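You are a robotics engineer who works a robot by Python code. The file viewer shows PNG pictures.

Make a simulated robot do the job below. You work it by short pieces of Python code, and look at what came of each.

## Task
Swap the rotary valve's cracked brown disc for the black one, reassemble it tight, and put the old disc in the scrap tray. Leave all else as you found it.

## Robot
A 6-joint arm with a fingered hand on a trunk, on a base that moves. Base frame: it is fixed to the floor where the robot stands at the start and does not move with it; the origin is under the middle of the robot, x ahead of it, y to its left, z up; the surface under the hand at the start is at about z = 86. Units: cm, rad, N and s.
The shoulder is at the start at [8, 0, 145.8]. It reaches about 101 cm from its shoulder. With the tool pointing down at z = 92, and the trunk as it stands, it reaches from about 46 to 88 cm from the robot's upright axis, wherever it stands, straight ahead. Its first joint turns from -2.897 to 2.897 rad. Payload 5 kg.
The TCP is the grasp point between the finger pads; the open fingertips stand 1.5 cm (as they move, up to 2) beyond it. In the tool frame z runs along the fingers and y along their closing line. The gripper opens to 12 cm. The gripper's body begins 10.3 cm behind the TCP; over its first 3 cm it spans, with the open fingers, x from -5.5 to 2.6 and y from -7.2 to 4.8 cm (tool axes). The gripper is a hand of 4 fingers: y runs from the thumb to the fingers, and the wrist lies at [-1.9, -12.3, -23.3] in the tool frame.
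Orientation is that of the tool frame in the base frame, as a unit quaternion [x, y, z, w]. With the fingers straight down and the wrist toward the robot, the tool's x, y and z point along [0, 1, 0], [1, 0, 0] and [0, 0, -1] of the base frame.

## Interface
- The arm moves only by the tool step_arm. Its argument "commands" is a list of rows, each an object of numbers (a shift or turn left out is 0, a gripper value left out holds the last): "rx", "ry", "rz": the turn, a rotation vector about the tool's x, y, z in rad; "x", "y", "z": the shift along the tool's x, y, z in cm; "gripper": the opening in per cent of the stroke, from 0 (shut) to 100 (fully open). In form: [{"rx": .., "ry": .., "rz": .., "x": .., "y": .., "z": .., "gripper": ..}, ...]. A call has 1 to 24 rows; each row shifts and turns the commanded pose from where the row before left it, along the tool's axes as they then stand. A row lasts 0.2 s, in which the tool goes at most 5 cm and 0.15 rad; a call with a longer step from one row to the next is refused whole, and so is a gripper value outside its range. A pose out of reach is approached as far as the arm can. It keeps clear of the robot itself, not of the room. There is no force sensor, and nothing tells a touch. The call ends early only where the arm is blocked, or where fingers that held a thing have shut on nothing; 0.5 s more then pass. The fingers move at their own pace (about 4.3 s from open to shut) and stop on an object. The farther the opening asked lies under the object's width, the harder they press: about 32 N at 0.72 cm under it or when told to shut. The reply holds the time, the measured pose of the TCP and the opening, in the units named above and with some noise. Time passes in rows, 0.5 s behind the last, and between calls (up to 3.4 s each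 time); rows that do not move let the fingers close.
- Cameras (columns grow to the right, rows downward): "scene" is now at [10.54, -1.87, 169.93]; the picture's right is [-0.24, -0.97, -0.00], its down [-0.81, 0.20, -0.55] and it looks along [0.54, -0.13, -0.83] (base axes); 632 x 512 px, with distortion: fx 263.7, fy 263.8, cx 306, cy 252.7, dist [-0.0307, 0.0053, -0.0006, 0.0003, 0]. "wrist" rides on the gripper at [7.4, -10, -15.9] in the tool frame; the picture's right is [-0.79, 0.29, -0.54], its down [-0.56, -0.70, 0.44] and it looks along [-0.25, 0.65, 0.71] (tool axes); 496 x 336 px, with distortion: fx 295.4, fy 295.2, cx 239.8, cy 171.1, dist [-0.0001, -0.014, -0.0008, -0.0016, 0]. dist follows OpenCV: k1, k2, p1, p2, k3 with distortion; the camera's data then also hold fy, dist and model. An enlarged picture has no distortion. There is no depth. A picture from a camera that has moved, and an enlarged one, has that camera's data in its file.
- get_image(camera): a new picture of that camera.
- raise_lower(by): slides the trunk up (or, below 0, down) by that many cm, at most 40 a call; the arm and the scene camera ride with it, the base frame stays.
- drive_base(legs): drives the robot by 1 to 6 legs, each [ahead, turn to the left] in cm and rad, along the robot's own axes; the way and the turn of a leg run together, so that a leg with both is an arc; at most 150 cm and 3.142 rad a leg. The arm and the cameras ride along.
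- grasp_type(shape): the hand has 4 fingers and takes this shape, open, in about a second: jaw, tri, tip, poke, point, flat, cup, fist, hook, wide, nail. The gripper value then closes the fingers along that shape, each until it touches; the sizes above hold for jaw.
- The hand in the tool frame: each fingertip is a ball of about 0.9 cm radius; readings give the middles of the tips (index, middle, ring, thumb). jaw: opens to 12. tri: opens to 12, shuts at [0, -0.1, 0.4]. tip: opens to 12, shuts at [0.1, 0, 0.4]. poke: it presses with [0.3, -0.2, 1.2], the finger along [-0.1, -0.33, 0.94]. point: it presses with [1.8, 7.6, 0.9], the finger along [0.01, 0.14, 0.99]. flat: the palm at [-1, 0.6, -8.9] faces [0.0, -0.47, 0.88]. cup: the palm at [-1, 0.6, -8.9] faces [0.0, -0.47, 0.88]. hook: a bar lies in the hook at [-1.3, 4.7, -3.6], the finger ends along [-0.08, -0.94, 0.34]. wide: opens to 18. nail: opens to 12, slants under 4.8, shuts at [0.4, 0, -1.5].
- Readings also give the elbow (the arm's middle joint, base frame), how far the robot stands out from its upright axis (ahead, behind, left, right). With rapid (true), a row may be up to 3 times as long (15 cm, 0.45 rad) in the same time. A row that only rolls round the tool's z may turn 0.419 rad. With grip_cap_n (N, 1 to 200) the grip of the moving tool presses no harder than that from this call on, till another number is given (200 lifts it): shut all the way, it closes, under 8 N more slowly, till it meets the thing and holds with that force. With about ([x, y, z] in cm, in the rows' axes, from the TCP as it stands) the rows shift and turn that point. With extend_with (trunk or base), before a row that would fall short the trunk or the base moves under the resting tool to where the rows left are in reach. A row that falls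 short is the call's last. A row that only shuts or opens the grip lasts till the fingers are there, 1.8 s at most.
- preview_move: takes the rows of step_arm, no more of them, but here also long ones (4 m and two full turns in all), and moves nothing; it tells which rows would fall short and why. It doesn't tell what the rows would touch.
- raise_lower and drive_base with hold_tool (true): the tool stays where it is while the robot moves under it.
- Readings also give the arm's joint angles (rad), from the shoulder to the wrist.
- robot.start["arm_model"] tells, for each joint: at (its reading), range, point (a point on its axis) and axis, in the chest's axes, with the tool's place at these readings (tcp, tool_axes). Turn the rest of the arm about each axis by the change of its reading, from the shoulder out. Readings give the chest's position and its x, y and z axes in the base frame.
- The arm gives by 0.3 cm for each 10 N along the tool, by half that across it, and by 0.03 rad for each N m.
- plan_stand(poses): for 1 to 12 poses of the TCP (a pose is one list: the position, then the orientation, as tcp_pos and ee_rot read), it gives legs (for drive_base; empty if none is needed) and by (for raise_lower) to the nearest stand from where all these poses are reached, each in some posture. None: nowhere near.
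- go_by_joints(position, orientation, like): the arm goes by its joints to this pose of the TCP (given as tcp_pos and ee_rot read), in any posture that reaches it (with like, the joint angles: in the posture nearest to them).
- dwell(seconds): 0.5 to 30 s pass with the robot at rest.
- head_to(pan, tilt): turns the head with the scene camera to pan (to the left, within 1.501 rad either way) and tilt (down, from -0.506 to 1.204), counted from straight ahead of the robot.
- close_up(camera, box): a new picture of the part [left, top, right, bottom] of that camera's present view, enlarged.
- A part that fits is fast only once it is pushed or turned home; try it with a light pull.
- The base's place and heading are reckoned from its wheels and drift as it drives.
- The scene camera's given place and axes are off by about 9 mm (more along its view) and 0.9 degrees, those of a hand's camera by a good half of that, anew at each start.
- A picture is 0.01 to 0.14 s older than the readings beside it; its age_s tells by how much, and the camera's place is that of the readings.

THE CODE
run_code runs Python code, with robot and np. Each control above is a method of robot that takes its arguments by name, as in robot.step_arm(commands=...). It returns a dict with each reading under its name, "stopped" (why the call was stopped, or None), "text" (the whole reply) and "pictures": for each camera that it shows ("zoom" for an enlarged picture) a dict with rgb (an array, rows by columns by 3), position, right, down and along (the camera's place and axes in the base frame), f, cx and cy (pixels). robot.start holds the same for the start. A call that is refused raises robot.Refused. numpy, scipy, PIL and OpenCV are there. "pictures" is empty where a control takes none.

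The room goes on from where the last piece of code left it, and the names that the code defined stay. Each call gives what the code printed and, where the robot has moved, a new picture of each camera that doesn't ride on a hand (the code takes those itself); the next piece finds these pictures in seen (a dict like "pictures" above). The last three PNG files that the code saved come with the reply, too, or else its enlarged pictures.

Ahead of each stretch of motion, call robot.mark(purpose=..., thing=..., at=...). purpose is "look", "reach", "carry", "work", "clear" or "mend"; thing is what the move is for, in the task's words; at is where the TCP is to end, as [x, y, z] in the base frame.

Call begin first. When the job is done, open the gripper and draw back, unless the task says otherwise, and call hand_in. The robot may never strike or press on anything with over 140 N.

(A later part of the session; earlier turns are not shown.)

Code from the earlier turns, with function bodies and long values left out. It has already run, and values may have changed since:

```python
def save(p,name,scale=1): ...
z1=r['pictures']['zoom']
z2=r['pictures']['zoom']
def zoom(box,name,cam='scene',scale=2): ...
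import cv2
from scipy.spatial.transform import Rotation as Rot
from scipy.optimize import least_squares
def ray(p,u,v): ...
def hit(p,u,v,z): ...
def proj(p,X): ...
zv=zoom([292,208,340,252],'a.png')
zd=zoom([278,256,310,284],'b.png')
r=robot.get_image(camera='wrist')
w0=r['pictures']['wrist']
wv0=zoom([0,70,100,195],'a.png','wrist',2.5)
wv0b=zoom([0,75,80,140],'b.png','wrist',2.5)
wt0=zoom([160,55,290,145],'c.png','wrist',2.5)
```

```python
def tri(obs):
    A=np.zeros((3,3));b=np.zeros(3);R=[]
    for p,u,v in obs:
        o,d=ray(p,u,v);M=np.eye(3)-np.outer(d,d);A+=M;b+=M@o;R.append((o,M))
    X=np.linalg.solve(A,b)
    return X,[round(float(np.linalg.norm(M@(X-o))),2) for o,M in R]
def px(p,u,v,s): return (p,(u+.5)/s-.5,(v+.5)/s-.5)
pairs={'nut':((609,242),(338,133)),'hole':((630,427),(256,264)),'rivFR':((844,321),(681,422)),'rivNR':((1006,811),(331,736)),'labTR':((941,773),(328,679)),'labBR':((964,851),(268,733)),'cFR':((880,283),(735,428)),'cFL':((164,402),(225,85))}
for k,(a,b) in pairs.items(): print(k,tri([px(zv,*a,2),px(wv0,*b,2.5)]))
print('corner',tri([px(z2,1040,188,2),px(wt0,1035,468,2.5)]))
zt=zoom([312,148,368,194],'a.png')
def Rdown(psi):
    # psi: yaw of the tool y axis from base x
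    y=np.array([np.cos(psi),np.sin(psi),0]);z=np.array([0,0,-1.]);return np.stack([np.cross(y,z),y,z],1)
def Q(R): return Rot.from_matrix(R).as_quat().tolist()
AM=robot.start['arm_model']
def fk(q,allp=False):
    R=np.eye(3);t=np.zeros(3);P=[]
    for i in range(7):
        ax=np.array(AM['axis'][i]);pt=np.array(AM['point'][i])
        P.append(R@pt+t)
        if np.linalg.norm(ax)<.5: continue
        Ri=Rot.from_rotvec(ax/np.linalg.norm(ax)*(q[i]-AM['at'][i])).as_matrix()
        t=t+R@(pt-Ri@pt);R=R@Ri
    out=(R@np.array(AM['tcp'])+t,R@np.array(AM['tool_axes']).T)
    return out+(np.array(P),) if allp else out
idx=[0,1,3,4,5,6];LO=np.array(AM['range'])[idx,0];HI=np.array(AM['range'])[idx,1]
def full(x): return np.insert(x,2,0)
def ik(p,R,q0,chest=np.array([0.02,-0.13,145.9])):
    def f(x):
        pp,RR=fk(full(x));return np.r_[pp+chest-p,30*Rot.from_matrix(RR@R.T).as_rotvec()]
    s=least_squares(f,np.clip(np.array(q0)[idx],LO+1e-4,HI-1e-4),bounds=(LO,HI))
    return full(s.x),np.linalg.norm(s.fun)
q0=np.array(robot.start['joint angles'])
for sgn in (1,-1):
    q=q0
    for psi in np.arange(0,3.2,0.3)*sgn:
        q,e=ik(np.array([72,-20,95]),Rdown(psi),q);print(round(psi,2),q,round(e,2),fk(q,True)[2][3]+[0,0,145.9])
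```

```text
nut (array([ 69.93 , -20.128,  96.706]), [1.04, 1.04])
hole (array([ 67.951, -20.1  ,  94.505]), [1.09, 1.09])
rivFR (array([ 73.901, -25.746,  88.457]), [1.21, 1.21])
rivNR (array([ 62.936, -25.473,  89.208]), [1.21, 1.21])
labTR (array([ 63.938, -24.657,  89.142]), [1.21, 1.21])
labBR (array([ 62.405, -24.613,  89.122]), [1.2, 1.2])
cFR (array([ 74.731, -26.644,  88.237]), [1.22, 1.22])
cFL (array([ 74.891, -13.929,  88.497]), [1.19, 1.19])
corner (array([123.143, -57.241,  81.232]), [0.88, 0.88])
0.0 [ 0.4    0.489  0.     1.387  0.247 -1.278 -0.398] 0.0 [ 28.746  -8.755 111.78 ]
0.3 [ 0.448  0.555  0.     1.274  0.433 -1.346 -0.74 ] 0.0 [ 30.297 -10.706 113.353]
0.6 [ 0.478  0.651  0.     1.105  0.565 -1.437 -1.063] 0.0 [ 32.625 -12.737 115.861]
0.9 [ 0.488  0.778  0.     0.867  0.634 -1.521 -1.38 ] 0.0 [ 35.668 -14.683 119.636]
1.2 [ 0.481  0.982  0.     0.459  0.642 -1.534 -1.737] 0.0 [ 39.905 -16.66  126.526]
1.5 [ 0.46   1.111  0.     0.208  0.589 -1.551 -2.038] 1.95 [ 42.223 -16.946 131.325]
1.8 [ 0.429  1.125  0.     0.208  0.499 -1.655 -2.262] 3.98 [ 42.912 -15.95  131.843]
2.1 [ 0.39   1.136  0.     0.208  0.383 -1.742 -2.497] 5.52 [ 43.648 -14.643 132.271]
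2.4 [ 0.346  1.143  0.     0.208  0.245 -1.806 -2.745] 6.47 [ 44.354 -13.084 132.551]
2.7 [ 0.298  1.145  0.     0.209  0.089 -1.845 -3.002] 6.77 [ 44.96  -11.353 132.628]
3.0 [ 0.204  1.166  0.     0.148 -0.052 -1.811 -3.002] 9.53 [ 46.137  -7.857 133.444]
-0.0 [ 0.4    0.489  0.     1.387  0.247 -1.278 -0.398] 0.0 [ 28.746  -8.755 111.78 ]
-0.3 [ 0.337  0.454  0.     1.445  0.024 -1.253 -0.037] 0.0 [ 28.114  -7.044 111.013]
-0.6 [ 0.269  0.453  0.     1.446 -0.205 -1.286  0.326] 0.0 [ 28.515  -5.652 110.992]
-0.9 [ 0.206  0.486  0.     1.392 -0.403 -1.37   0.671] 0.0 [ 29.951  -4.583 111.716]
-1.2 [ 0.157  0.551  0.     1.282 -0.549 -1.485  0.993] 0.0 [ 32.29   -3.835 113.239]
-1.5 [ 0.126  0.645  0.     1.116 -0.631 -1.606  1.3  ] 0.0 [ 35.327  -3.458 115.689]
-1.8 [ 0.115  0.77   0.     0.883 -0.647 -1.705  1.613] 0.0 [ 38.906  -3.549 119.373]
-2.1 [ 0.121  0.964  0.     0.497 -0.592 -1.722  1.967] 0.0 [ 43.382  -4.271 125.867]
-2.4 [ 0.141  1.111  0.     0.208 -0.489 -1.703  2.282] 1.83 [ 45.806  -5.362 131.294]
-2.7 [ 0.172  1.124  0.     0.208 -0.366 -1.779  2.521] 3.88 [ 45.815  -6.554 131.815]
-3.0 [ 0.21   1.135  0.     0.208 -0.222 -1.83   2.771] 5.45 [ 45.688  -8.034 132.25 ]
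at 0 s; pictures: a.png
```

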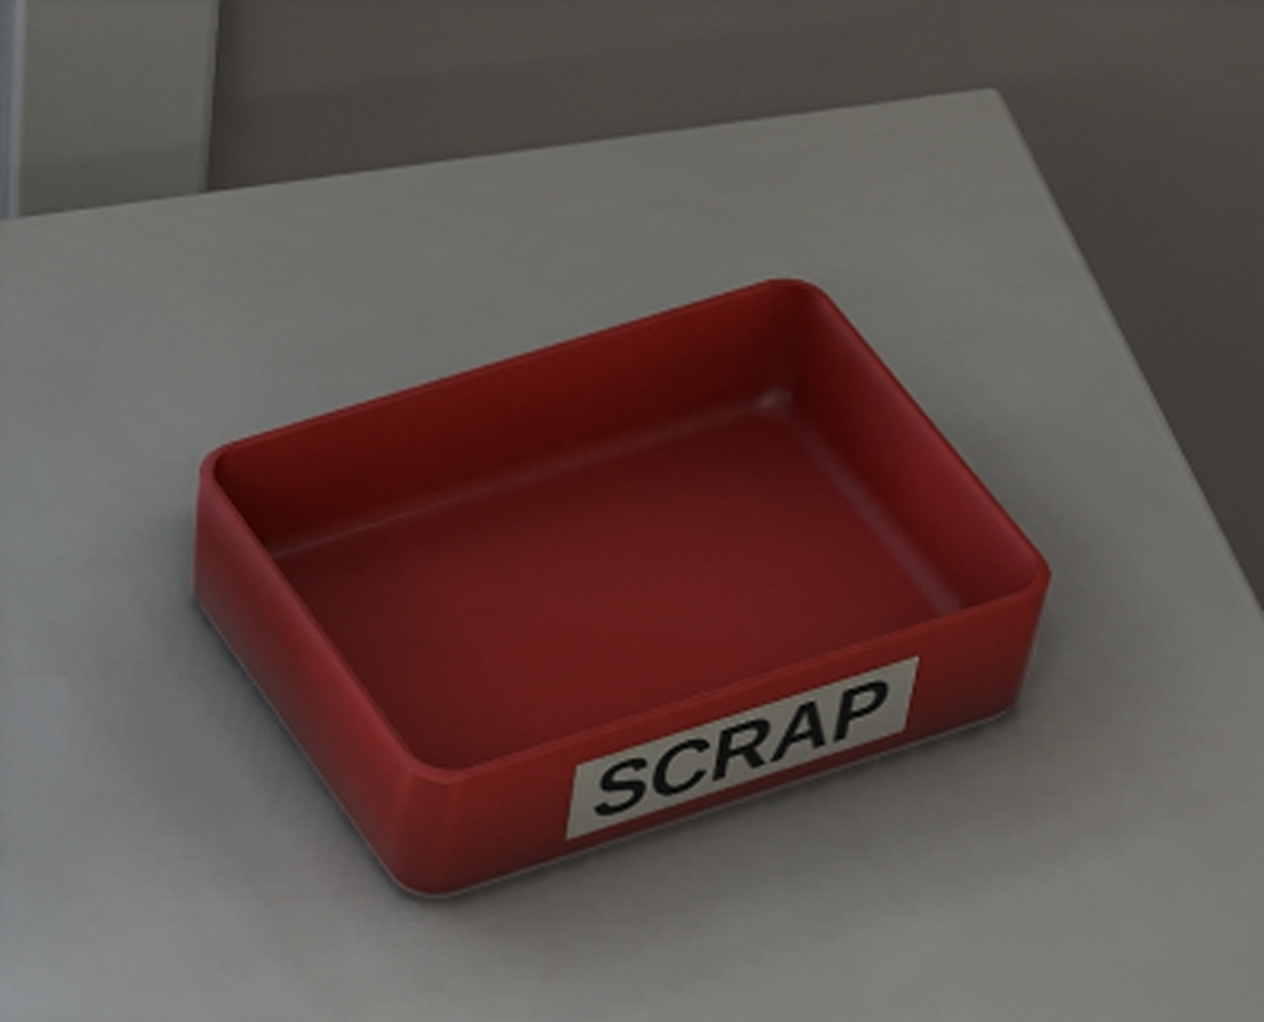

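```python
def pose(p,R): return list(map(float,p))+Q(R)
def Rtilt(psi,t):
    # tilt so that the fingers point forward (along tool y) by t
    return Rdown(psi)@Rot.from_rotvec([-t,0,0]).as_matrix()
print(Rtilt(0,0.3))
V=[71,-20.5,95]
for name,ps in dict(valve=[pose(V,Rdown(a)) for a in (-2.9,-2,-1,0,1,2,2.4)],
    tray=[pose([102,-41,88.5],Rdown(-0.4))],
    tray20=[pose([102,-41,88.5],Rtilt(-0.4,0.35))],
    tray90=[pose([102,-41,88.5],Rdown(-1.35))],
    all=[pose([102,-41,88.5],Rdown(-0.4)),pose(V,Rdown(0)),pose([57,-9,88],Rdown(-0.6))],
    all2=[pose([102,-41,88.5],Rtilt(-0.4,0.35)),pose(V,Rdown(0)),pose([57,-9,88],Rdown(-0.6))],
    all3=[pose([102,-41,88.5],Rtilt(-0.4,0.2)),pose(V,Rdown(-1.57)),pose([57,-9,88],Rdown(-2.1))]).items():
    try:
        r=robot.plan_stand(poses=ps);print(name,r['text'])
    except robot.Refused as e: print(name,e)
zoom([330,60,632,400],'a.png')
zoom([60,250,420,420],'b.png')
zh0=zoom([385,140,465,225],'c.png')
```

```text
[[ 0.     0.955  0.296]
 [ 1.     0.     0.   ]
 [ 0.     0.296 -0.955]]
valve legs: None
by: None
tray legs: [[0.0, -0.197], [38.24, 0.0], [0.0, 0.197]]
by: -10.0
tray20 legs: [[0.0, -0.321], [23.72, 0.0], [0.0, 0.321]]
by: -30.0
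tray90 legs: [[0.0, -0.166], [45.62, 0.0], [0.0, 0.166]]
by: 0.0
all legs: [[45.0, 0.0]]
by: 0.0
all2 legs: [[45.0, 0.0]]
by: 0.0
all3 legs: [[0.0, 0.141], [53.03, 0.0], [0.0, -0.141]]
by: 0.0
at 0 s; pictures: scene, a.png, b.png, c.png
```

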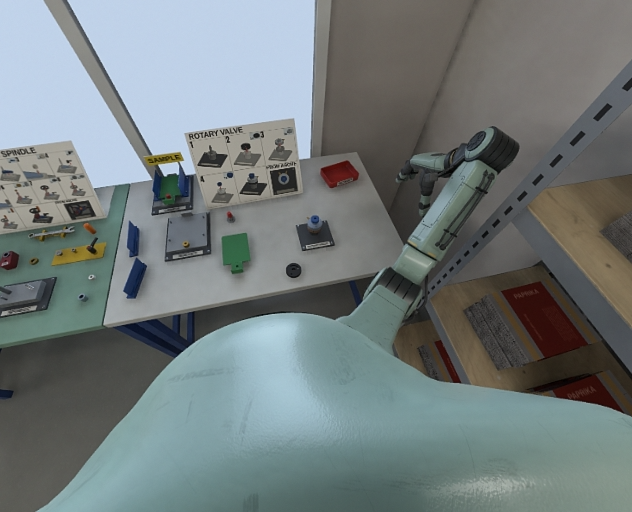

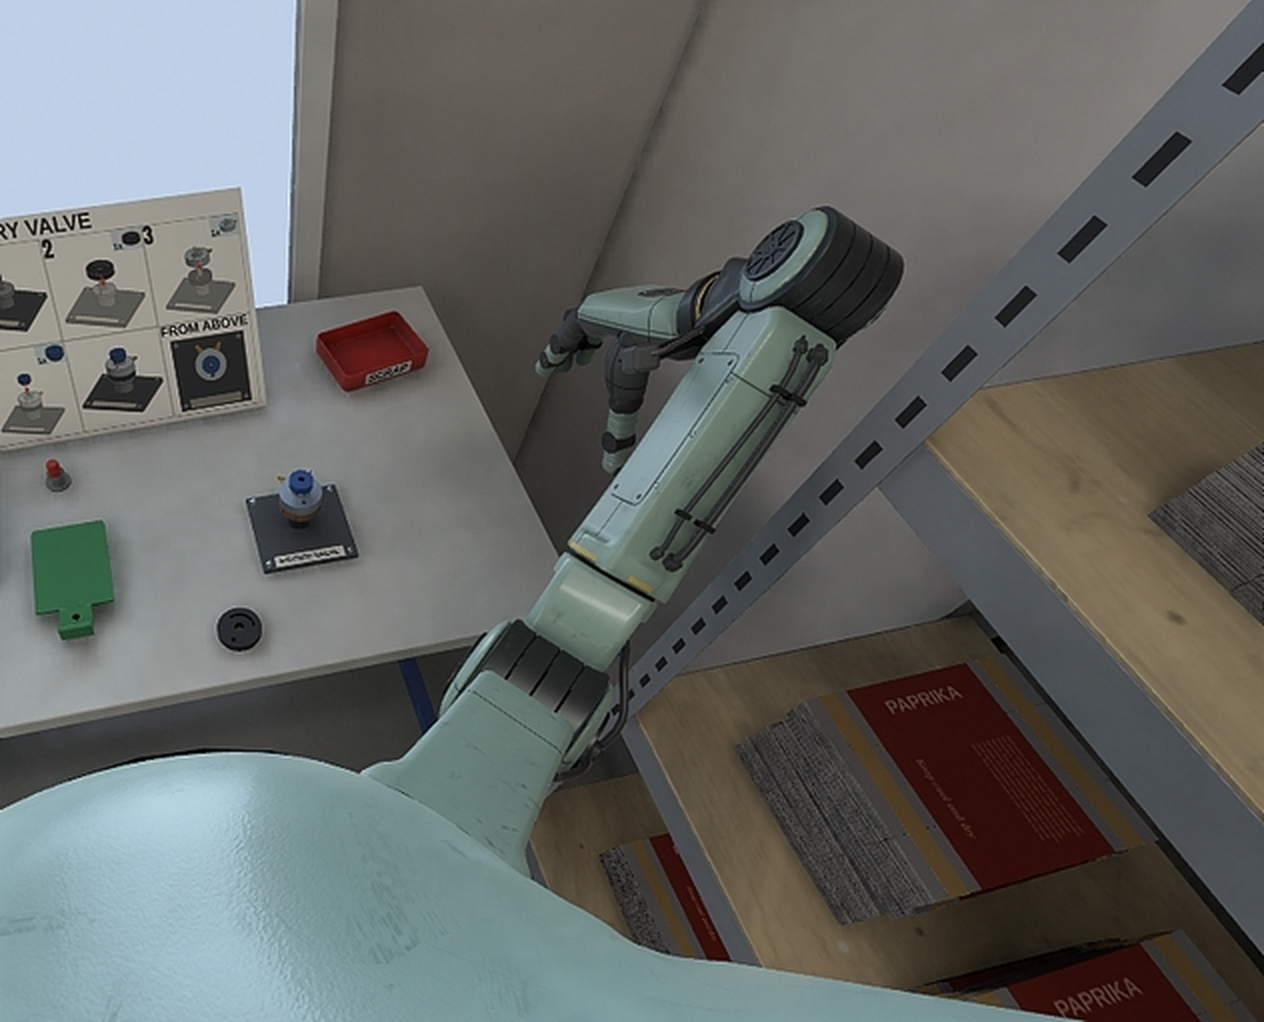

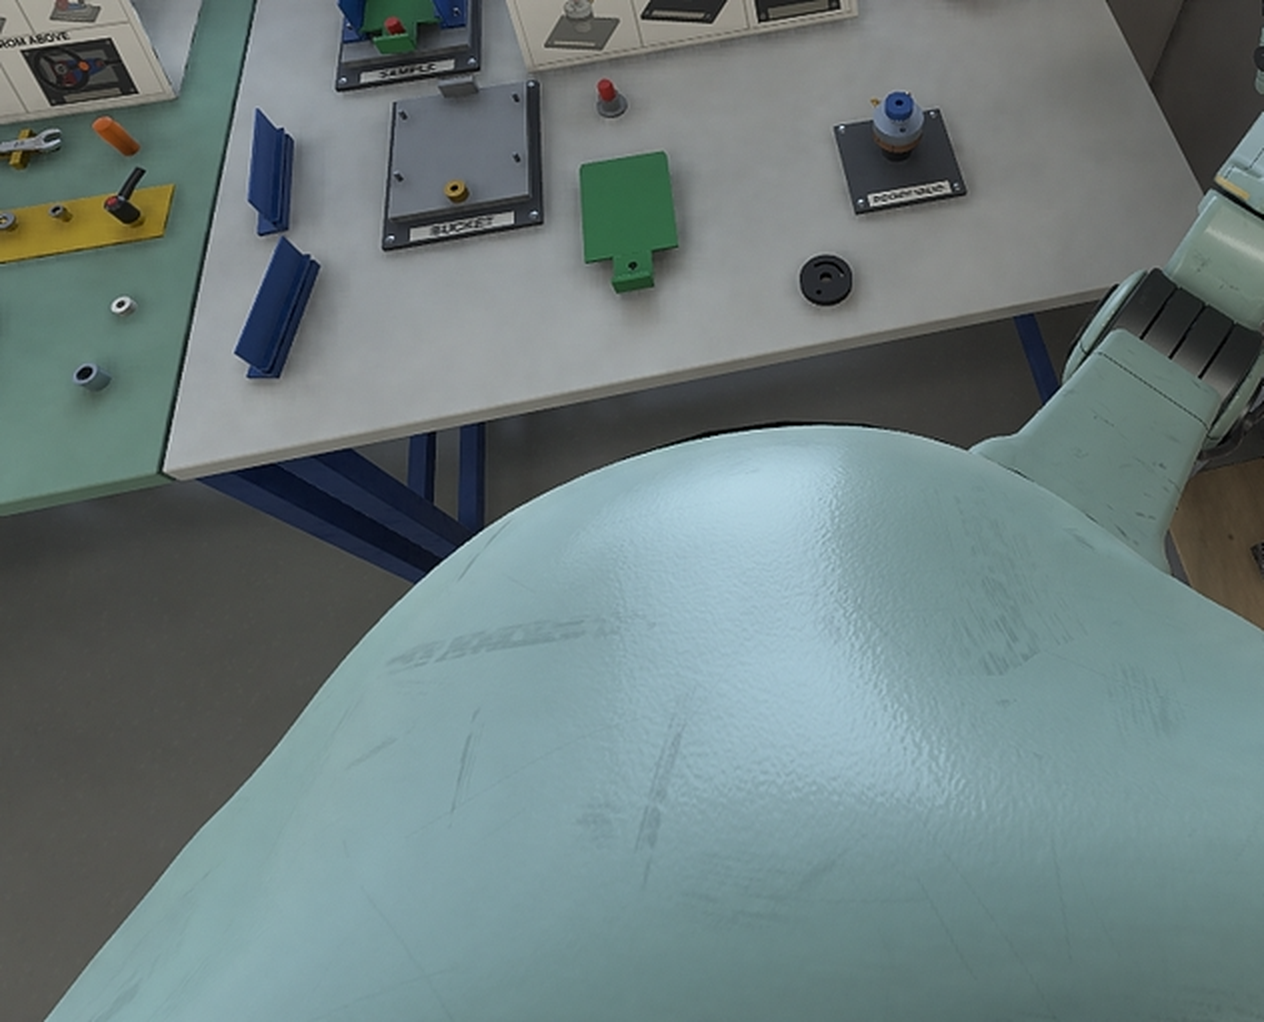

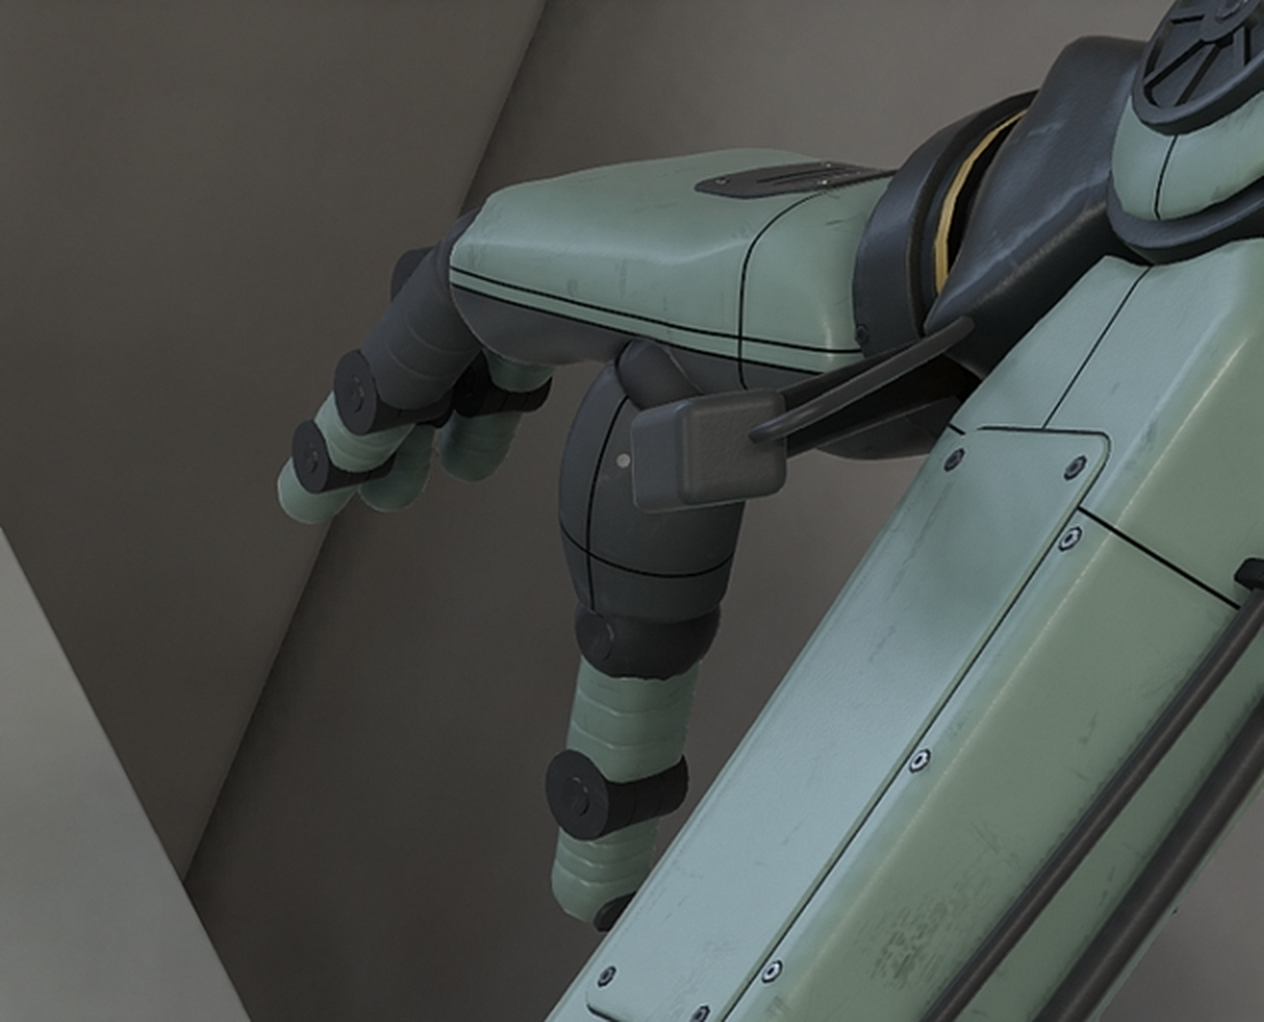

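```python
def yawrange(p,chest):
    qs,e=ik(np.array(p),Rdown(-0.4),q0,chest);out=[]
    if e>0.05: return ('no',round(e,1),qs)
    for sgn in (-1,1):
        q=qs;last=-0.4
        for psi in -0.4+np.arange(0,3.6,0.1)*sgn:
            q,e=ik(np.array(p),Rdown(psi),q,chest)
            if e>0.05 or q[3]<0.45: break
            last=psi
        out.append(round(last,1))
    return out,qs
for d in (0,8,12,16,20):
    for h in (0,-10,-20):
        ch=np.array([d,0,145.9+h])
        print(d,h,'valve',yawrange([71,-20.5,96],ch),'disc',yawrange([56,-9,88],ch),'tray',[round(ik(np.array([100,-39.5,89]),Rtilt(-0.45,t),q0,ch)[1],1) for t in (0,0.15,0.3)])
s0=robot.start['pictures']['scene']
for u,v,z in [(358,305,0),(358,305,60),(352,283,80),(430,310,0),(270,313,30),(270,313,86),(180,352,0),(190,345,0)]: print(u,v,hit(s0,u,v,z))
```

```text
0 0 valve ([np.float64(-2.2), np.float64(1.2)], array([ 0.331,  0.437,  0.   ,  1.502, -0.043, -1.295,  0.067])) disc ([np.float64(-2.0), np.float64(1.8)], array([ 0.166, -0.027,  0.   ,  1.893, -0.148, -1.237,  0.237])) tray [np.float64(17.0), np.float64(15.5), np.float64(14.5)]
0 -10 valve ([np.float64(-2.0), np.float64(1.5)], array([ 0.331,  0.53 ,  0.   ,  1.659, -0.041, -1.545,  0.056])) disc ([np.float64(-1.5), np.float64(1.2)], array([ 0.166,  0.055,  0.   ,  2.11 , -0.14 , -1.533,  0.193])) tray [np.float64(13.8), np.float64(12.0), np.float64(10.5)]
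0 -20 valve ([np.float64(-1.5), np.float64(1.1)], array([ 0.332,  0.672,  0.   ,  1.742, -0.042, -1.77 ,  0.046])) disc ([np.float64(-1.0), np.float64(0.7)], array([ 0.166,  0.214,  0.   ,  2.263, -0.145, -1.841,  0.149])) tray [np.float64(11.6), np.float64(9.5), np.float64(7.7)]
8 0 valve ([np.float64(-2.1), np.float64(2.0)], array([ 0.388,  0.261,  0.   ,  1.773, -0.007, -1.388,  0.011])) disc ([np.float64(-1.8), np.float64(1.5)], array([ 0.213, -0.22 ,  0.   ,  2.08 , -0.119, -1.224,  0.191])) tray [np.float64(10.9), np.float64(9.3), np.float64(8.2)]
8 -10 valve ([np.float64(-1.6), np.float64(1.1)], array([ 0.388,  0.375,  0.   ,  1.928, -0.007, -1.658,  0.009])) disc ([np.float64(-1.4), np.float64(1.0)], array([ 0.213, -0.132,  0.   ,  2.312, -0.112, -1.542,  0.154])) tray [np.float64(7.6), np.float64(5.7), np.float64(4.1)]
8 -20 valve ([np.float64(-1.1), np.float64(0.5)], array([ 0.388,  0.544,  0.   ,  2.013, -0.008, -1.912,  0.007])) disc ([np.float64(-0.8), np.float64(0.4)], array([ 0.213,  0.056,  0.   ,  2.484, -0.119, -1.9  ,  0.112])) tray [np.float64(5.5), np.float64(3.2), np.float64(1.2)]
12 0 valve ([np.float64(-1.9), np.float64(1.4)], array([ 0.423,  0.177,  0.   ,  1.891,  0.014, -1.422, -0.02 ])) disc ([np.float64(-1.8), np.float64(1.3)], array([ 0.247, -0.32 ,  0.   ,  2.158, -0.099, -1.2  ,  0.159])) tray [np.float64(7.9), np.float64(6.3), np.float64(5.1)]
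12 -10 valve ([np.float64(-1.5), np.float64(0.9)], array([ 0.423,  0.301,  0.   ,  2.048,  0.014, -1.704, -0.017])) disc ([np.float64(-1.4), np.float64(0.9)], array([ 0.247, -0.232,  0.   ,  2.4  , -0.092, -1.528,  0.127])) tray [np.float64(4.7), np.float64(2.6), np.float64(0.9)]
12 -20 valve ([np.float64(-0.8), np.float64(0.2)], array([ 0.423,  0.486,  0.   ,  2.135,  0.015, -1.976, -0.012])) disc ('no', np.float64(0.6), array([ 0.247, -0.018,  0.   ,  2.566, -0.097, -1.914,  0.09 ])) tray [np.float64(2.5), np.float64(0.2), np.float64(0.0)]
16 0 valve ([np.float64(-1.9), np.float64(1.2)], array([ 0.465,  0.094,  0.   ,  1.998,  0.04 , -1.447, -0.057])) disc ([np.float64(-1.8), np.float64(1.3)], array([ 0.294, -0.422,  0.   ,  2.227, -0.069, -1.163,  0.113])) tray [np.float64(5.1), np.float64(3.4), np.float64(2.1)]
16 -10 valve ([np.float64(-1.4), np.float64(0.7)], array([ 0.465,  0.229,  0.   ,  2.16 ,  0.04 , -1.744, -0.045])) disc ([np.float64(-1.4), np.float64(0.8)], array([ 0.294, -0.339,  0.   ,  2.479, -0.064, -1.498,  0.09 ])) tray [np.float64(1.8), np.float64(0.0), np.float64(0.0)]
16 -20 valve ('no', np.float64(0.6), array([ 0.466,  0.416,  0.   ,  2.252,  0.046, -2.007, -0.033])) disc ('no', np.float64(3.6), array([ 0.297, -0.057,  0.   ,  2.566, -0.063, -1.916,  0.06 ])) tray [np.float64(0.0), np.float64(0.0), np.float64(0.0)]
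20 0 valve ([np.float64(-1.8), np.float64(1.0)], array([ 0.516,  0.012,  0.   ,  2.095,  0.07 , -1.465, -0.1  ])) disc ([np.float64(-1.8), np.float64(1.2)], array([ 0.362, -0.526,  0.   ,  2.284, -0.026, -1.113,  0.042])) tray [np.float64(2.3), np.float64(0.5), np.float64(0.0)]
20 -10 valve ([np.float64(-1.4), np.float64(0.5)], array([ 0.516,  0.158,  0.   ,  2.263,  0.071, -1.778, -0.078])) disc ([np.float64(-1.4), np.float64(0.7)], array([ 0.362, -0.452,  0.   ,  2.549, -0.023, -1.451,  0.033])) tray [np.float64(0.0), np.float64(0.0), np.float64(0.0)]
20 -20 valve ('no', np.float64(1.8), array([ 0.519,  0.331,  0.   ,  2.363,  0.085, -2.007, -0.055])) disc ('no', np.float64(6.4), array([ 0.379, -0.107,  0.   ,  2.566, -0.   , -1.903,  0.012])) tray [np.float64(0.0), np.float64(0.0), np.float64(0.0)]
358 305 [ 69.385 -52.865   0.   ]
358 305 [ 48.608 -34.859  60.   ]
352 283 [ 50.63  -29.672  80.   ]
430 310 [ 54.085 -99.276   0.   ]
270 313 [66.145  5.07  30.   ]
270 313 [43.892  2.292 86.   ]
180 352 [66.034 65.568  0.   ]
190 345 [68.988 59.391  0.   ]
at 0 s; pictures: none, as the robot has not moved
```

```python
def relrow(p0,R0,p1,R1):
    d=R0.T@(np.array(p1)-p0);r=Rot.from_matrix(R0.T@R1).as_rotvec()
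    return dict(x=float(d[0]),y=float(d[1]),z=float(d[2]),rx=float(r[0]),ry=float(r[1]),rz=float(r[2]))
P0=np.array(robot.start['tcp_pos']);R0=Rot.from_quat(robot.start['ee_rot']).as_matrix()
for d,h in [(0,0),(5,0),(10,5),(14,8),(18,5),(18,10),(20,10),(22,10)]:
    ch=np.array([d,0,145.9+h])
    print(d,h,'valve',yawrange([71,-20.5,96],ch),'disc',yawrange([56,-9,88],ch))
    for sgn in (-1,1):
        rows=[relrow(P0,R0,np.array([71-d,-20.5,96-h]),Rdown(0))]+[dict(rz=-0.2*sgn)]*16
        r=robot.preview_move(commands=rows);print('   ',sgn,r['text'][:330])
```

```text
0 0 valve ([np.float64(-2.2), np.float64(1.2)], array([ 0.331,  0.437,  0.   ,  1.502, -0.043, -1.295,  0.067])) disc ([np.float64(-2.0), np.float64(1.8)], array([ 0.166, -0.027,  0.   ,  1.893, -0.148, -1.237,  0.237]))
    -1 would fall short: row 13, 14, 15, 16, 17 (row 13: the arm is stretched; short by 0.1 cm and 0.105 rad; no clear posture reaches the last pose from here; it does with the tool turned by [-0.035, -0.524, 0.0] rad about the base axes; with extend_with the robot looks for a place from which the rows are in reach)
fingertips at the l
    1 would fall short: row 9, 10, 11, 12, 13, 14, 15, 16, 17 (row 9: the arm is stretched; short by 0.2 cm and 0.244 rad; no clear posture reaches the last pose from here; it does with the tool turned by [0.035, -0.524, 0.0] rad about the base axes; with extend_with the robot looks for a place from which the rows are in reach)
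finger
5 0 valve ([np.float64(-2.4), np.float64(1.7)], array([ 0.365,  0.325,  0.   ,  1.678, -0.022, -1.358,  0.033])) disc ([np.float64(-1.8), np.float64(1.5)], array([ 0.192, -0.147,  0.   ,  2.014, -0.132, -1.235,  0.21 ]))
    -1 would fall short: row 16, 17 (row 16: the arm is stretched; short by 0.2 cm and 0.209 rad; the last pose is in reach with the trunk moved by -10.0 cm; with extend_with the robot looks for a place from which the rows are in reach)
fingertips at the last pose, as now bent (base frame): [[59.2, -20.8, 95.6], [59.2, -18.6, 95.5], [5
    1 would fall short: row 11, 12, 13, 14, 15, 16, 17 (row 11: the arm is stretched; short by 0.2 cm and 0.192 rad; no clear posture reaches the last pose from here; it does with the tool turned by [-0.349, -0.384, 0.0] rad about the base axes; with extend_with the robot looks for a place from which the rows are in reach)
fingertips 
10 5 valve ([np.float64(-2.4), np.float64(2.0)], array([ 0.405,  0.183,  0.   ,  1.729,  0.003, -1.266, -0.005])) disc ([np.float64(-2.0), np.float64(1.7)], array([ 0.228, -0.281,  0.   ,  1.982, -0.118, -1.065,  0.195]))
    -1 would fall short: row 14, 15, 16, 17 (row 14: joint 5 at its end (1 is at the shoulder); short by 0.1 cm and 0.192 rad; another posture of the arm reaches the last pose; with extend_with the robot looks for a place from which the rows are in reach)
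fingertips at the last pose, as now bent (base frame): [[54.2, -20.8, 90.6], [54.
    1 would fall short: row 13, 14, 15, 16, 17 (row 13: the arm is stretched; short by 0.2 cm and 0.209 rad; another posture of the arm reaches the last pose; with extend_with the robot looks for a place from which the rows are in reach)
fingertips at the last pose, as now bent (base frame): [[54.3, -21.6, 90.6], [54.0, -19.4, 90.5], 
14 8 valve ([np.float64(-2.4), np.float64(2.6)], array([ 0.443,  0.081,  0.   ,  1.77 ,  0.028, -1.205, -0.044])) disc ([np.float64(-2.2), np.float64(1.8)], array([ 0.268, -0.375,  0.   ,  1.962, -0.097, -0.948,  0.163]))
    -1 would fall short: row 14, 15, 16, 17 (row 14: joint 5 at its end (1 is at the shoulder); short by 0.1 cm and 0.192 rad; no clear posture reaches the last pose from here; it does with the base 60.0 cm ahead and 0.0 to the left; it does with the tool turned by [-0.035, -0.524, 0.0] rad about the base axes; with extend_with the rob
    1 would fall short: row 15, 16, 17 (row 15: joint 5, 6 at its end (1 is at the shoulder); short by 0.2 cm and 0.157 rad; the last pose is in reach with the trunk moved by 5.0 cm; with extend_with the robot looks for a place from which the rows are in reach)
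fingertips at the last pose, as now bent (base frame): [[50.3, -21.6, 87.6
18 5 valve ([np.float64(-2.1), np.float64(1.3)], array([ 0.489,  0.011,  0.   ,  1.941,  0.056, -1.309, -0.086])) disc ([np.float64(-2.0), np.float64(1.5)], array([ 0.324, -0.477,  0.   ,  2.112, -0.054, -0.992,  0.09 ]))
    -1 would fall short: row 12, 13, 14, 15, 16, 17 (row 12: joint 5 at its end (1 is at the shoulder); short by 0.2 cm and 0.087 rad; the last pose is in reach with the trunk moved by 10.0 cm; with extend_with the robot looks for a place from which the rows are in reach)
fingertips at the last pose, as now bent (base frame): [[46.2, -
    1 would fall short: row 9, 10, 11, 12, 13, 14, 15, 16, 17 (row 9: joint 5 at its end (1 is at the shoulder); short by 0.2 cm and 0.192 rad; the last pose is in reach with the trunk moved by 10.0 cm; with extend_with the robot looks for a place from which the rows are in reach)
fingertips at the last pose, as now bent (base frame):
18 10 valve ([np.float64(-2.3), np.float64(1.8)], array([ 0.489, -0.013,  0.   ,  1.819,  0.059, -1.163, -0.094])) disc ([np.float64(-2.3), np.float64(1.8)], array([ 0.324, -0.462,  0.   ,  1.957, -0.06 , -0.851,  0.101]))
    -1 would fall short: row 14, 15, 16, 17 (row 14: joint 5 at its end (1 is at the shoulder); short by 0.1 cm and 0.209 rad; the last pose is in reach with the trunk moved by 5.0 cm; with extend_with the robot looks for a place from which the rows are in reach)
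fingertips at the last pose, as now bent (base frame): [[46.2, -20.8, 85.
    1 would fall short: row 11, 12, 13, 14, 15, 16, 17 (row 11: joint 5 at its end (1 is at the shoulder); short by 0.2 cm and 0.175 rad; the last pose is in reach with the trunk moved by 5.0 cm; with extend_with the robot looks for a place from which the rows are in reach)
fingertips at the last pose, as now bent (base frame): [[46.3
20 10 valve ([np.float64(-2.3), np.float64(1.6)], array([ 0.516, -0.056,  0.   ,  1.864,  0.076, -1.167, -0.122])) disc ([np.float64(-2.3), np.float64(1.7)], array([ 0.362, -0.508,  0.   ,  1.981, -0.031, -0.828,  0.052]))
    -1 would fall short: row 13, 14, 15, 16, 17 (row 13: joint 5 at its end (1 is at the shoulder); short by 0.2 cm and 0.052 rad; the last pose is in reach with the trunk moved by 5.0 cm; with extend_with the robot looks for a place from which the rows are in reach)
fingertips at the last pose, as now bent (base frame): [[44.2, -20.8,
    1 would fall short: row 10, 11, 12, 13, 14, 15, 16, 17 (row 10: joint 5 at its end (1 is at the shoulder); short by 0.3 cm and 0.122 rad; the last pose is in reach with the trunk moved by 5.0 cm; with extend_with the robot looks for a place from which the rows are in reach)
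fingertips at the last pose, as now bent (base frame): [[
22 10 valve ([np.float64(-2.3), np.float64(1.5)], array([ 0.545, -0.098,  0.   ,  1.907,  0.095, -1.171, -0.153])) disc ([np.float64(-2.3), np.float64(1.7)], array([ 0.408, -0.553,  0.   ,  2.003,  0.007, -0.804, -0.011]))
    -1 would fall short: row 13, 14, 15, 16, 17 (row 13: joint 5 at its end (1 is at the shoulder); short by 0.1 cm and 0.087 rad; the last pose is in reach with the trunk moved by 10.0 cm; with extend_with the robot looks for a place from which the rows are in reach)
fingertips at the last pose, as now bent (base frame): [[42.2, -20.8
    1 would fall short: row 9, 10, 11, 12, 13, 14, 15, 16, 17 (row 9: joint 5 at its end (1 is at the shoulder); short by 0.2 cm and 0.052 rad; the last pose is in reach with the trunk moved by 10.0 cm; with extend_with the robot looks for a place from which the rows are in reach)
fingertips at the last pose, as now bent (base frame):
at 0 s; pictures: scene
```

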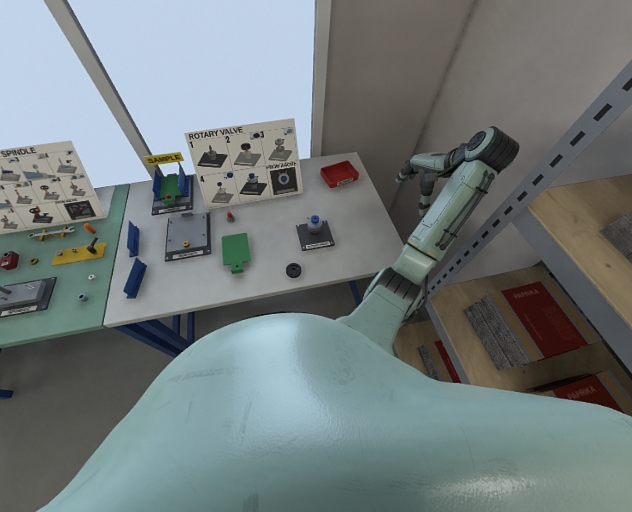

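```python
LOG=[]
def show(r,keys=('time','stopped','tcp_pos','ee_rot','opening','fingertips','joint angles')):
    LOG.append({k:v for k,v in r.items() if k!='pictures'})
    R=Rot.from_quat(r['ee_rot']).as_matrix()
    print({k:r.get(k) for k in keys},'yaw %.3f'%np.arctan2(R[1,1],R[0,1]),'zaxis',R[:,2])
robot.mark(purpose='reach',thing='blue nut of the rotary valve',at=[71,-20.5,96])
r=robot.raise_lower(by=8);print(r['text'])
w1=robot.get_image(camera='wrist')['pictures']['wrist']
def zoomat(cam,X,half,name=None,base=None,scale=None):
    b=base or robot.get_image(camera=cam)['pictures'][cam]
    u,v=proj(b,np.array(X,float))[0];H,W=b['rgb'].shape[:2]
    hw=half*W/H;hh=half
    u=np.clip(u,hw,W-hw);v=np.clip(v,hh,H-hh)
    p=robot.close_up(camera=cam,box=[int(round(u-hw)),int(round(v-hh)),int(round(u+hw)),int(round(v+hh))])['pictures']['zoom']
    if name: save(p,name,scale or (2.5 if cam=='wrist' else 2))
    return p
wv1=zoomat('wrist',[70,-21,90],55,'a.png',w1)
sv1=zoomat('scene',[71,-20.5,90],22)
r=robot.drive_base(legs=[[17,0]]);print(r['text'])
w2=robot.get_image(camera='wrist')['pictures']['wrist'];save(w2,'b.png',2)
for p in (w1,w2): print({k:v for k,v in p.items() if k!='rgb'})
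```

```text
time: 1.6
tcp_pos: [55.81, -44.9, 123.92]
ee_rot: [0.707, 0.707, 0.0, 0.0]
opening: 11.97
shape: jaw
fingertips: [[0.75, 6.81, 0.45], [-1.32, 6.91, 0.46], [-3.64, 6.87, 0.0], [0.0, -7.04, 0.15]]
joint angles: [0.923, 0.768, 0.0, 1.546, 0.522, -1.848, -0.656]
elbow: [26.67, -24.85, 127.33]
trunk travel left (down, up): [-81.7, 2.3]
robot x, y, heading: [0.12, 0.16, 0.001]
stands out: [64.9, 29.6, 33.8, 52.3]
chest position: [0.04, -0.02, 153.66]
chest axes: [[1.0, 0.0, -0.0003], [0.0, 1.0, 0.0003], [0.0003, -0.0003, 1.0]]
head pan, tilt: [-0.241, 0.988]
time: 3.7
tcp_pos: [73.16, -44.67, 124.12]
ee_rot: [0.706, 0.708, -0.001, 0.001]
opening: 11.97
shape: jaw
fingertips: [[0.75, 6.81, 0.45], [-1.32, 6.91, 0.46], [-3.64, 6.87, 0.0], [0.0, -7.04, 0.15]]
joint angles: [0.923, 0.77, 0.0, 1.548, 0.524, -1.852, -0.654]
elbow: [44.31, -24.75, 127.13]
trunk travel left (down, up): [-81.7, 2.3]
robot x, y, heading: [17.52, -0.18, 0.0]
stands out: [64.8, 29.6, 33.8, 52.3]
chest position: [17.33, 0.1, 153.75]
chest axes: [[1.0, 0.0035, 0.0007], [-0.0035, 1.0, 0.0002], [-0.0007, -0.0002, 1.0]]
head pan, tilt: [-0.241, 0.988]
{'position': array([ 45.65, -37.44, 139.93]), 'right': array([ 0.287, -0.791,  0.541]), 'down': array([-0.702, -0.558, -0.444]), 'along': array([ 0.652, -0.252, -0.715]), 'f': 295.4, 'cx': 239.8, 'cy': 171.1, 'fy': 295.2, 'dist': array([-0.   , -0.014, -0.001, -0.002,  0.   ]), 'model': 'radial', 'age_s': 0.035}
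{'position': array([ 63.21, -37.37, 140.04]), 'right': array([ 0.291, -0.788,  0.543]), 'down': array([-0.697, -0.563, -0.443]), 'along': array([ 0.655, -0.249, -0.713]), 'f': 295.4, 'cx': 239.8, 'cy': 171.1, 'fy': 295.2, 'dist': array([-0.   , -0.014, -0.001, -0.002,  0.   ]), 'model': 'radial', 'age_s': 0.055}
at 4 s; pictures: scene, a.png, b.png
```

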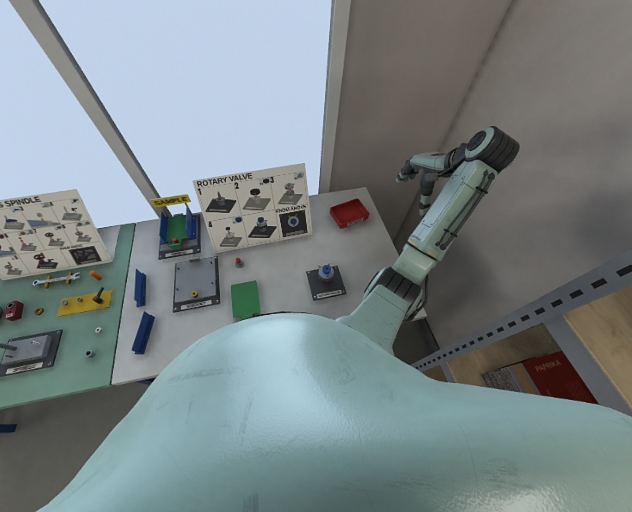

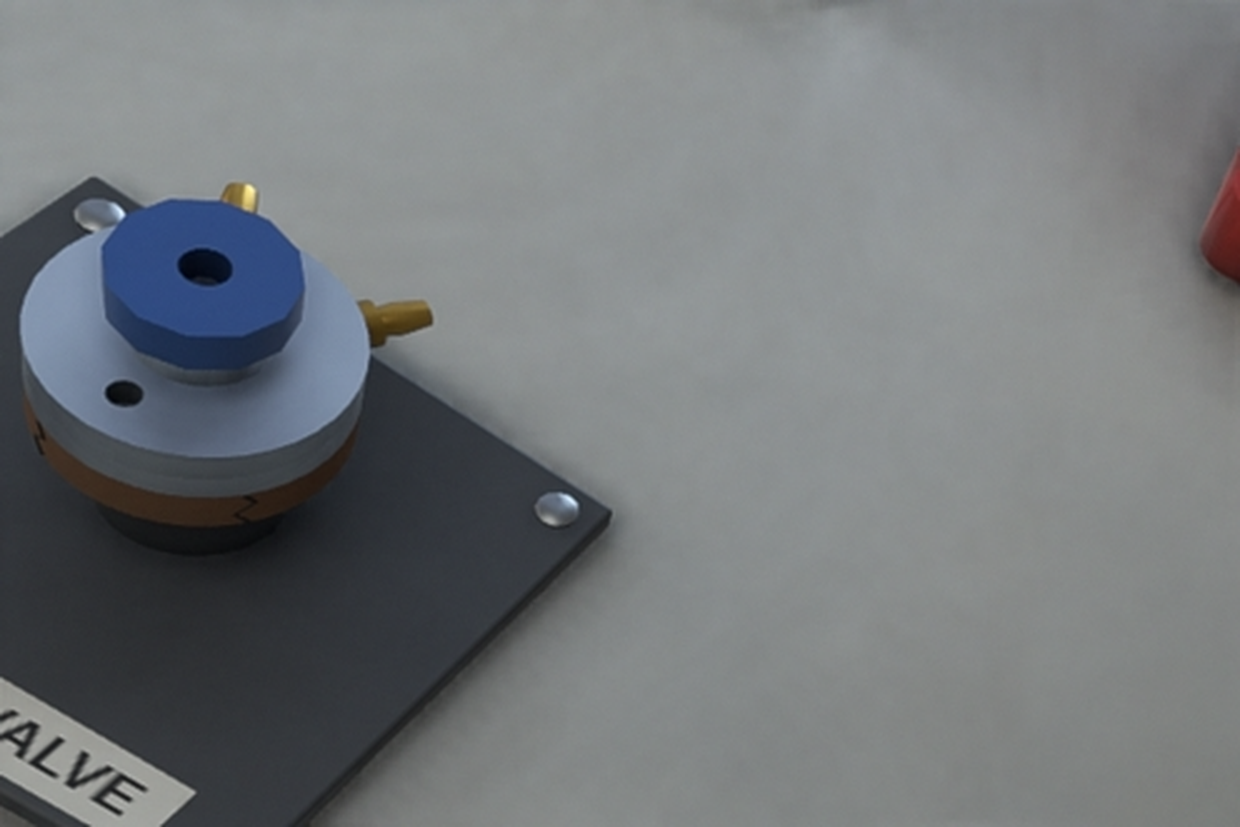

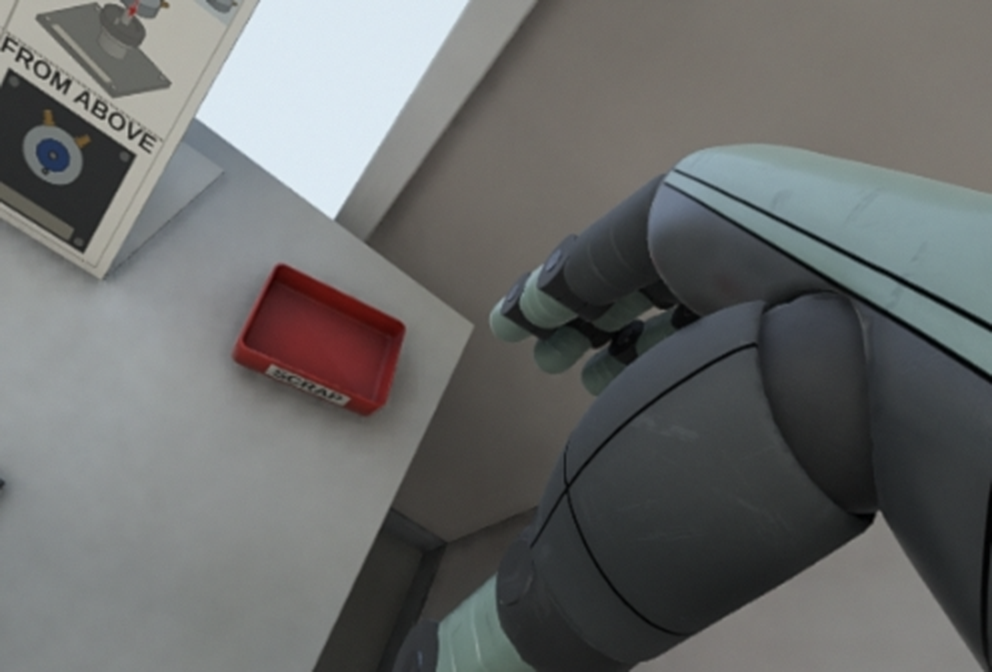

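```python
sv2=zoomat('scene',[71,-20.5,90],22,'c.png')
wt2=zoomat('wrist',[102,-41,88],45,None,w2)
st2=zoomat('scene',[102,-41,88],25)
CAMP=np.array([7.45,-10.0,-15.9])
def camR(p): return np.stack([p['right'],p['down'],p['along']],1)
CAMR=Rot.from_matrix([Rdown(0).T@camR(w0),Rdown(0).T@camR(w1),Rdown(-0.002).T@camR(w2)]).mean().as_matrix()
def fakecam(P,R,base=w0):
    c=dict(base);M=R@CAMR;c.update(position=np.array(P)+R@CAMP,right=M[:,0],down=M[:,1],along=M[:,2]);return c
for P,a in [([72,-30,117],-0.8),([71.5,-25,112],-1.2),([71,-22,108],-1.6),([71,-20.5,103],-2.1)]:
    print(proj(fakecam(P,Rdown(a)),np.array([[71,-20.5,96],[71,-20.5,87],[56,-9,87]])).round().tolist())
CP=np.array([73.18,-44.75,124.1]);CR=Rdown(-0.002)
def rows_to(way,P=None,R=None,step=4.0,ang=0.14):
    # way: list of (pos,R,gripper or None[,step])
    P=CP.copy() if P is None else P;R=CR.copy() if R is None else R;rows=[]
    for w in way:
        P1,R1,g=np.array(w[0],float),w[1],w[2];st=w[3] if len(w)>3 else step
        rv=Rot.from_matrix(R.T@R1).as_rotvec()
        n=int(max(1,np.ceil(np.linalg.norm(P1-P)/st-1e-6),np.ceil(np.linalg.norm(rv)/ang-1e-6)))
        Pa,Ra=P,R
        for i in range(1,n+1):
            Pb=P+(P1-P)*i/n;Rb=R@Rot.from_rotvec(rv*i/n).as_matrix()
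            row=relrow(Pa,Ra,Pb,Rb)
            if g is not None: row['gripper']=float(g)
            rows.append(row);Pa,Ra=Pb,Rb
        P,R=P1,R1
    return rows
def run(rows,**kw):
    global CP,CR,last
    r=robot.step_arm(commands=rows,**kw)
    ab=np.array(kw.get('about',[0,0,0]),float)
    for row in rows:
        A=CP+CR@ab+CR@np.array([row.get(k,0) for k in 'xyz'])
        CR=CR@Rot.from_rotvec([row.get(k,0) for k in ('rx','ry','rz')]).as_matrix();CP=A-CR@ab
    last=r;show(r);LOG[-1]['CP']=CP.copy();LOG[-1]['CR']=CR.copy()
    Rm=Rot.from_quat(r['ee_rot']).as_matrix()
    print('   cmd',CP,'yaw %.3f'%np.arctan2(CR[1,1],CR[0,1]),'err',np.array(r['tcp_pos'])-CP,Rot.from_matrix(Rm@CR.T).as_rotvec(),'chest',r['chest position'])
    if r['stopped']: print(r['text'])
    return r
def go(way,step=4.0,ang=0.14,**kw): return run(rows_to(way,step=step,ang=ang),**kw)
r=robot.grasp_type(shape='tri');print(r['text'])
r=go([([72,-30,117],Rdown(-0.8),70)])
print(r['text'],list(r['pictures']))
VIEWS={}
def snap(name,targets,files=('a.png','b.png','c.png')):
    b=robot.get_image(camera='wrist')['pictures']['wrist']
    v=dict(base=b,CP=CP.copy(),CR=CR.copy(),r={k:x for k,x in last.items() if k!='pictures'},z=[])
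    for i,(X,half) in enumerate(targets):
        v['z'].append(zoomat('wrist',X,half,files[i] if i<len(files) else None,b))
    VIEWS[name]=v;return v
v=snap('A',[([70,-21,90],70)]);save(v['base'],'b.png',2)
```

```text
[[52.0, 331.0], [46.0, 335.0], [-40.0, 533.0]]
[[127.0, 315.0], [106.0, 322.0], [106.0, 536.0]]
[[167.0, 286.0], [138.0, 299.0], [213.0, 466.0]]
[[196.0, 258.0], [159.0, 278.0], [287.0, 372.0]]
time: 4.6
tcp_pos: [73.13, -44.66, 124.15]
ee_rot: [0.706, 0.708, -0.001, 0.001]
opening: 11.81
shape: tri
fingertips: [[1.12, 6.81, 0.39], [-1.14, 6.9, 0.54], [-3.28, -0.89, -6.0], [0.0, -7.04, 0.15]]
joint angles: [0.923, 0.77, 0.0, 1.548, 0.524, -1.85, -0.654]
elbow: [44.31, -24.75, 127.13]
trunk travel left (down, up): [-81.7, 2.3]
robot x, y, heading: [17.51, -0.18, 0.0]
stands out: [64.9, 29.6, 33.8, 52.3]
chest position: [17.45, 0.08, 153.87]
chest axes: [[1.0, 0.0034, -0.0003], [-0.0034, 1.0, 0.0002], [0.0003, -0.0002, 1.0]]
head pan, tilt: [-0.241, 0.988]
{'time': 6.3, 'stopped': None, 'tcp_pos': [71.8, -29.95, 117.0], 'ee_rot': [0.927, 0.376, 0.001, 0.001], 'opening': 8.44, 'fingertips': [[1.05, 5.02, 0.52], [-1.22, 5.16, 0.47], [-3.27, -0.83, -6.46], [-0.01, -5.28, 0.39]], 'joint angles': [0.56, 0.356, 0.0, 2.077, -0.148, -1.798, 0.162]} yaw -0.800 zaxis [ 0.003 -0.001 -1.   ]
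   cmd [ 72. -30. 117.] yaw -0.800 err [-0.2   0.05  0.  ] [-0.001 -0.003 -0.   ] chest [17.29, 0.17, 153.87]
time: 6.3
tcp_pos: [71.8, -29.95, 117.0]
ee_rot: [0.927, 0.376, 0.001, 0.001]
opening: 8.44
shape: tri
fingertips: [[1.05, 5.02, 0.52], [-1.22, 5.16, 0.47], [-3.27, -0.83, -6.46], [-0.01, -5.28, 0.39]]
joint angles: [0.56, 0.356, 0.0, 2.077, -0.148, -1.798, 0.162]
elbow: [40.54, -9.1, 116.92]
joints allow a turn about the tool's z of: [0.698, -1.222]
trunk travel left (down, up): [-81.7, 2.3]
robot x, y, heading: [17.51, -0.18, 0.0]
stands out: [61.0, 29.6, 33.8, 38.0]
chest position: [17.29, 0.17, 153.87]
chest axes: [[1.0, 0.0034, 0.0001], [-0.0034, 1.0, -0.0005], [-0.0001, 0.0005, 1.0]]
head pan, tilt: [-0.239, 0.988] []
at 6 s; pictures: scene, c.png, a.png, b.png
```

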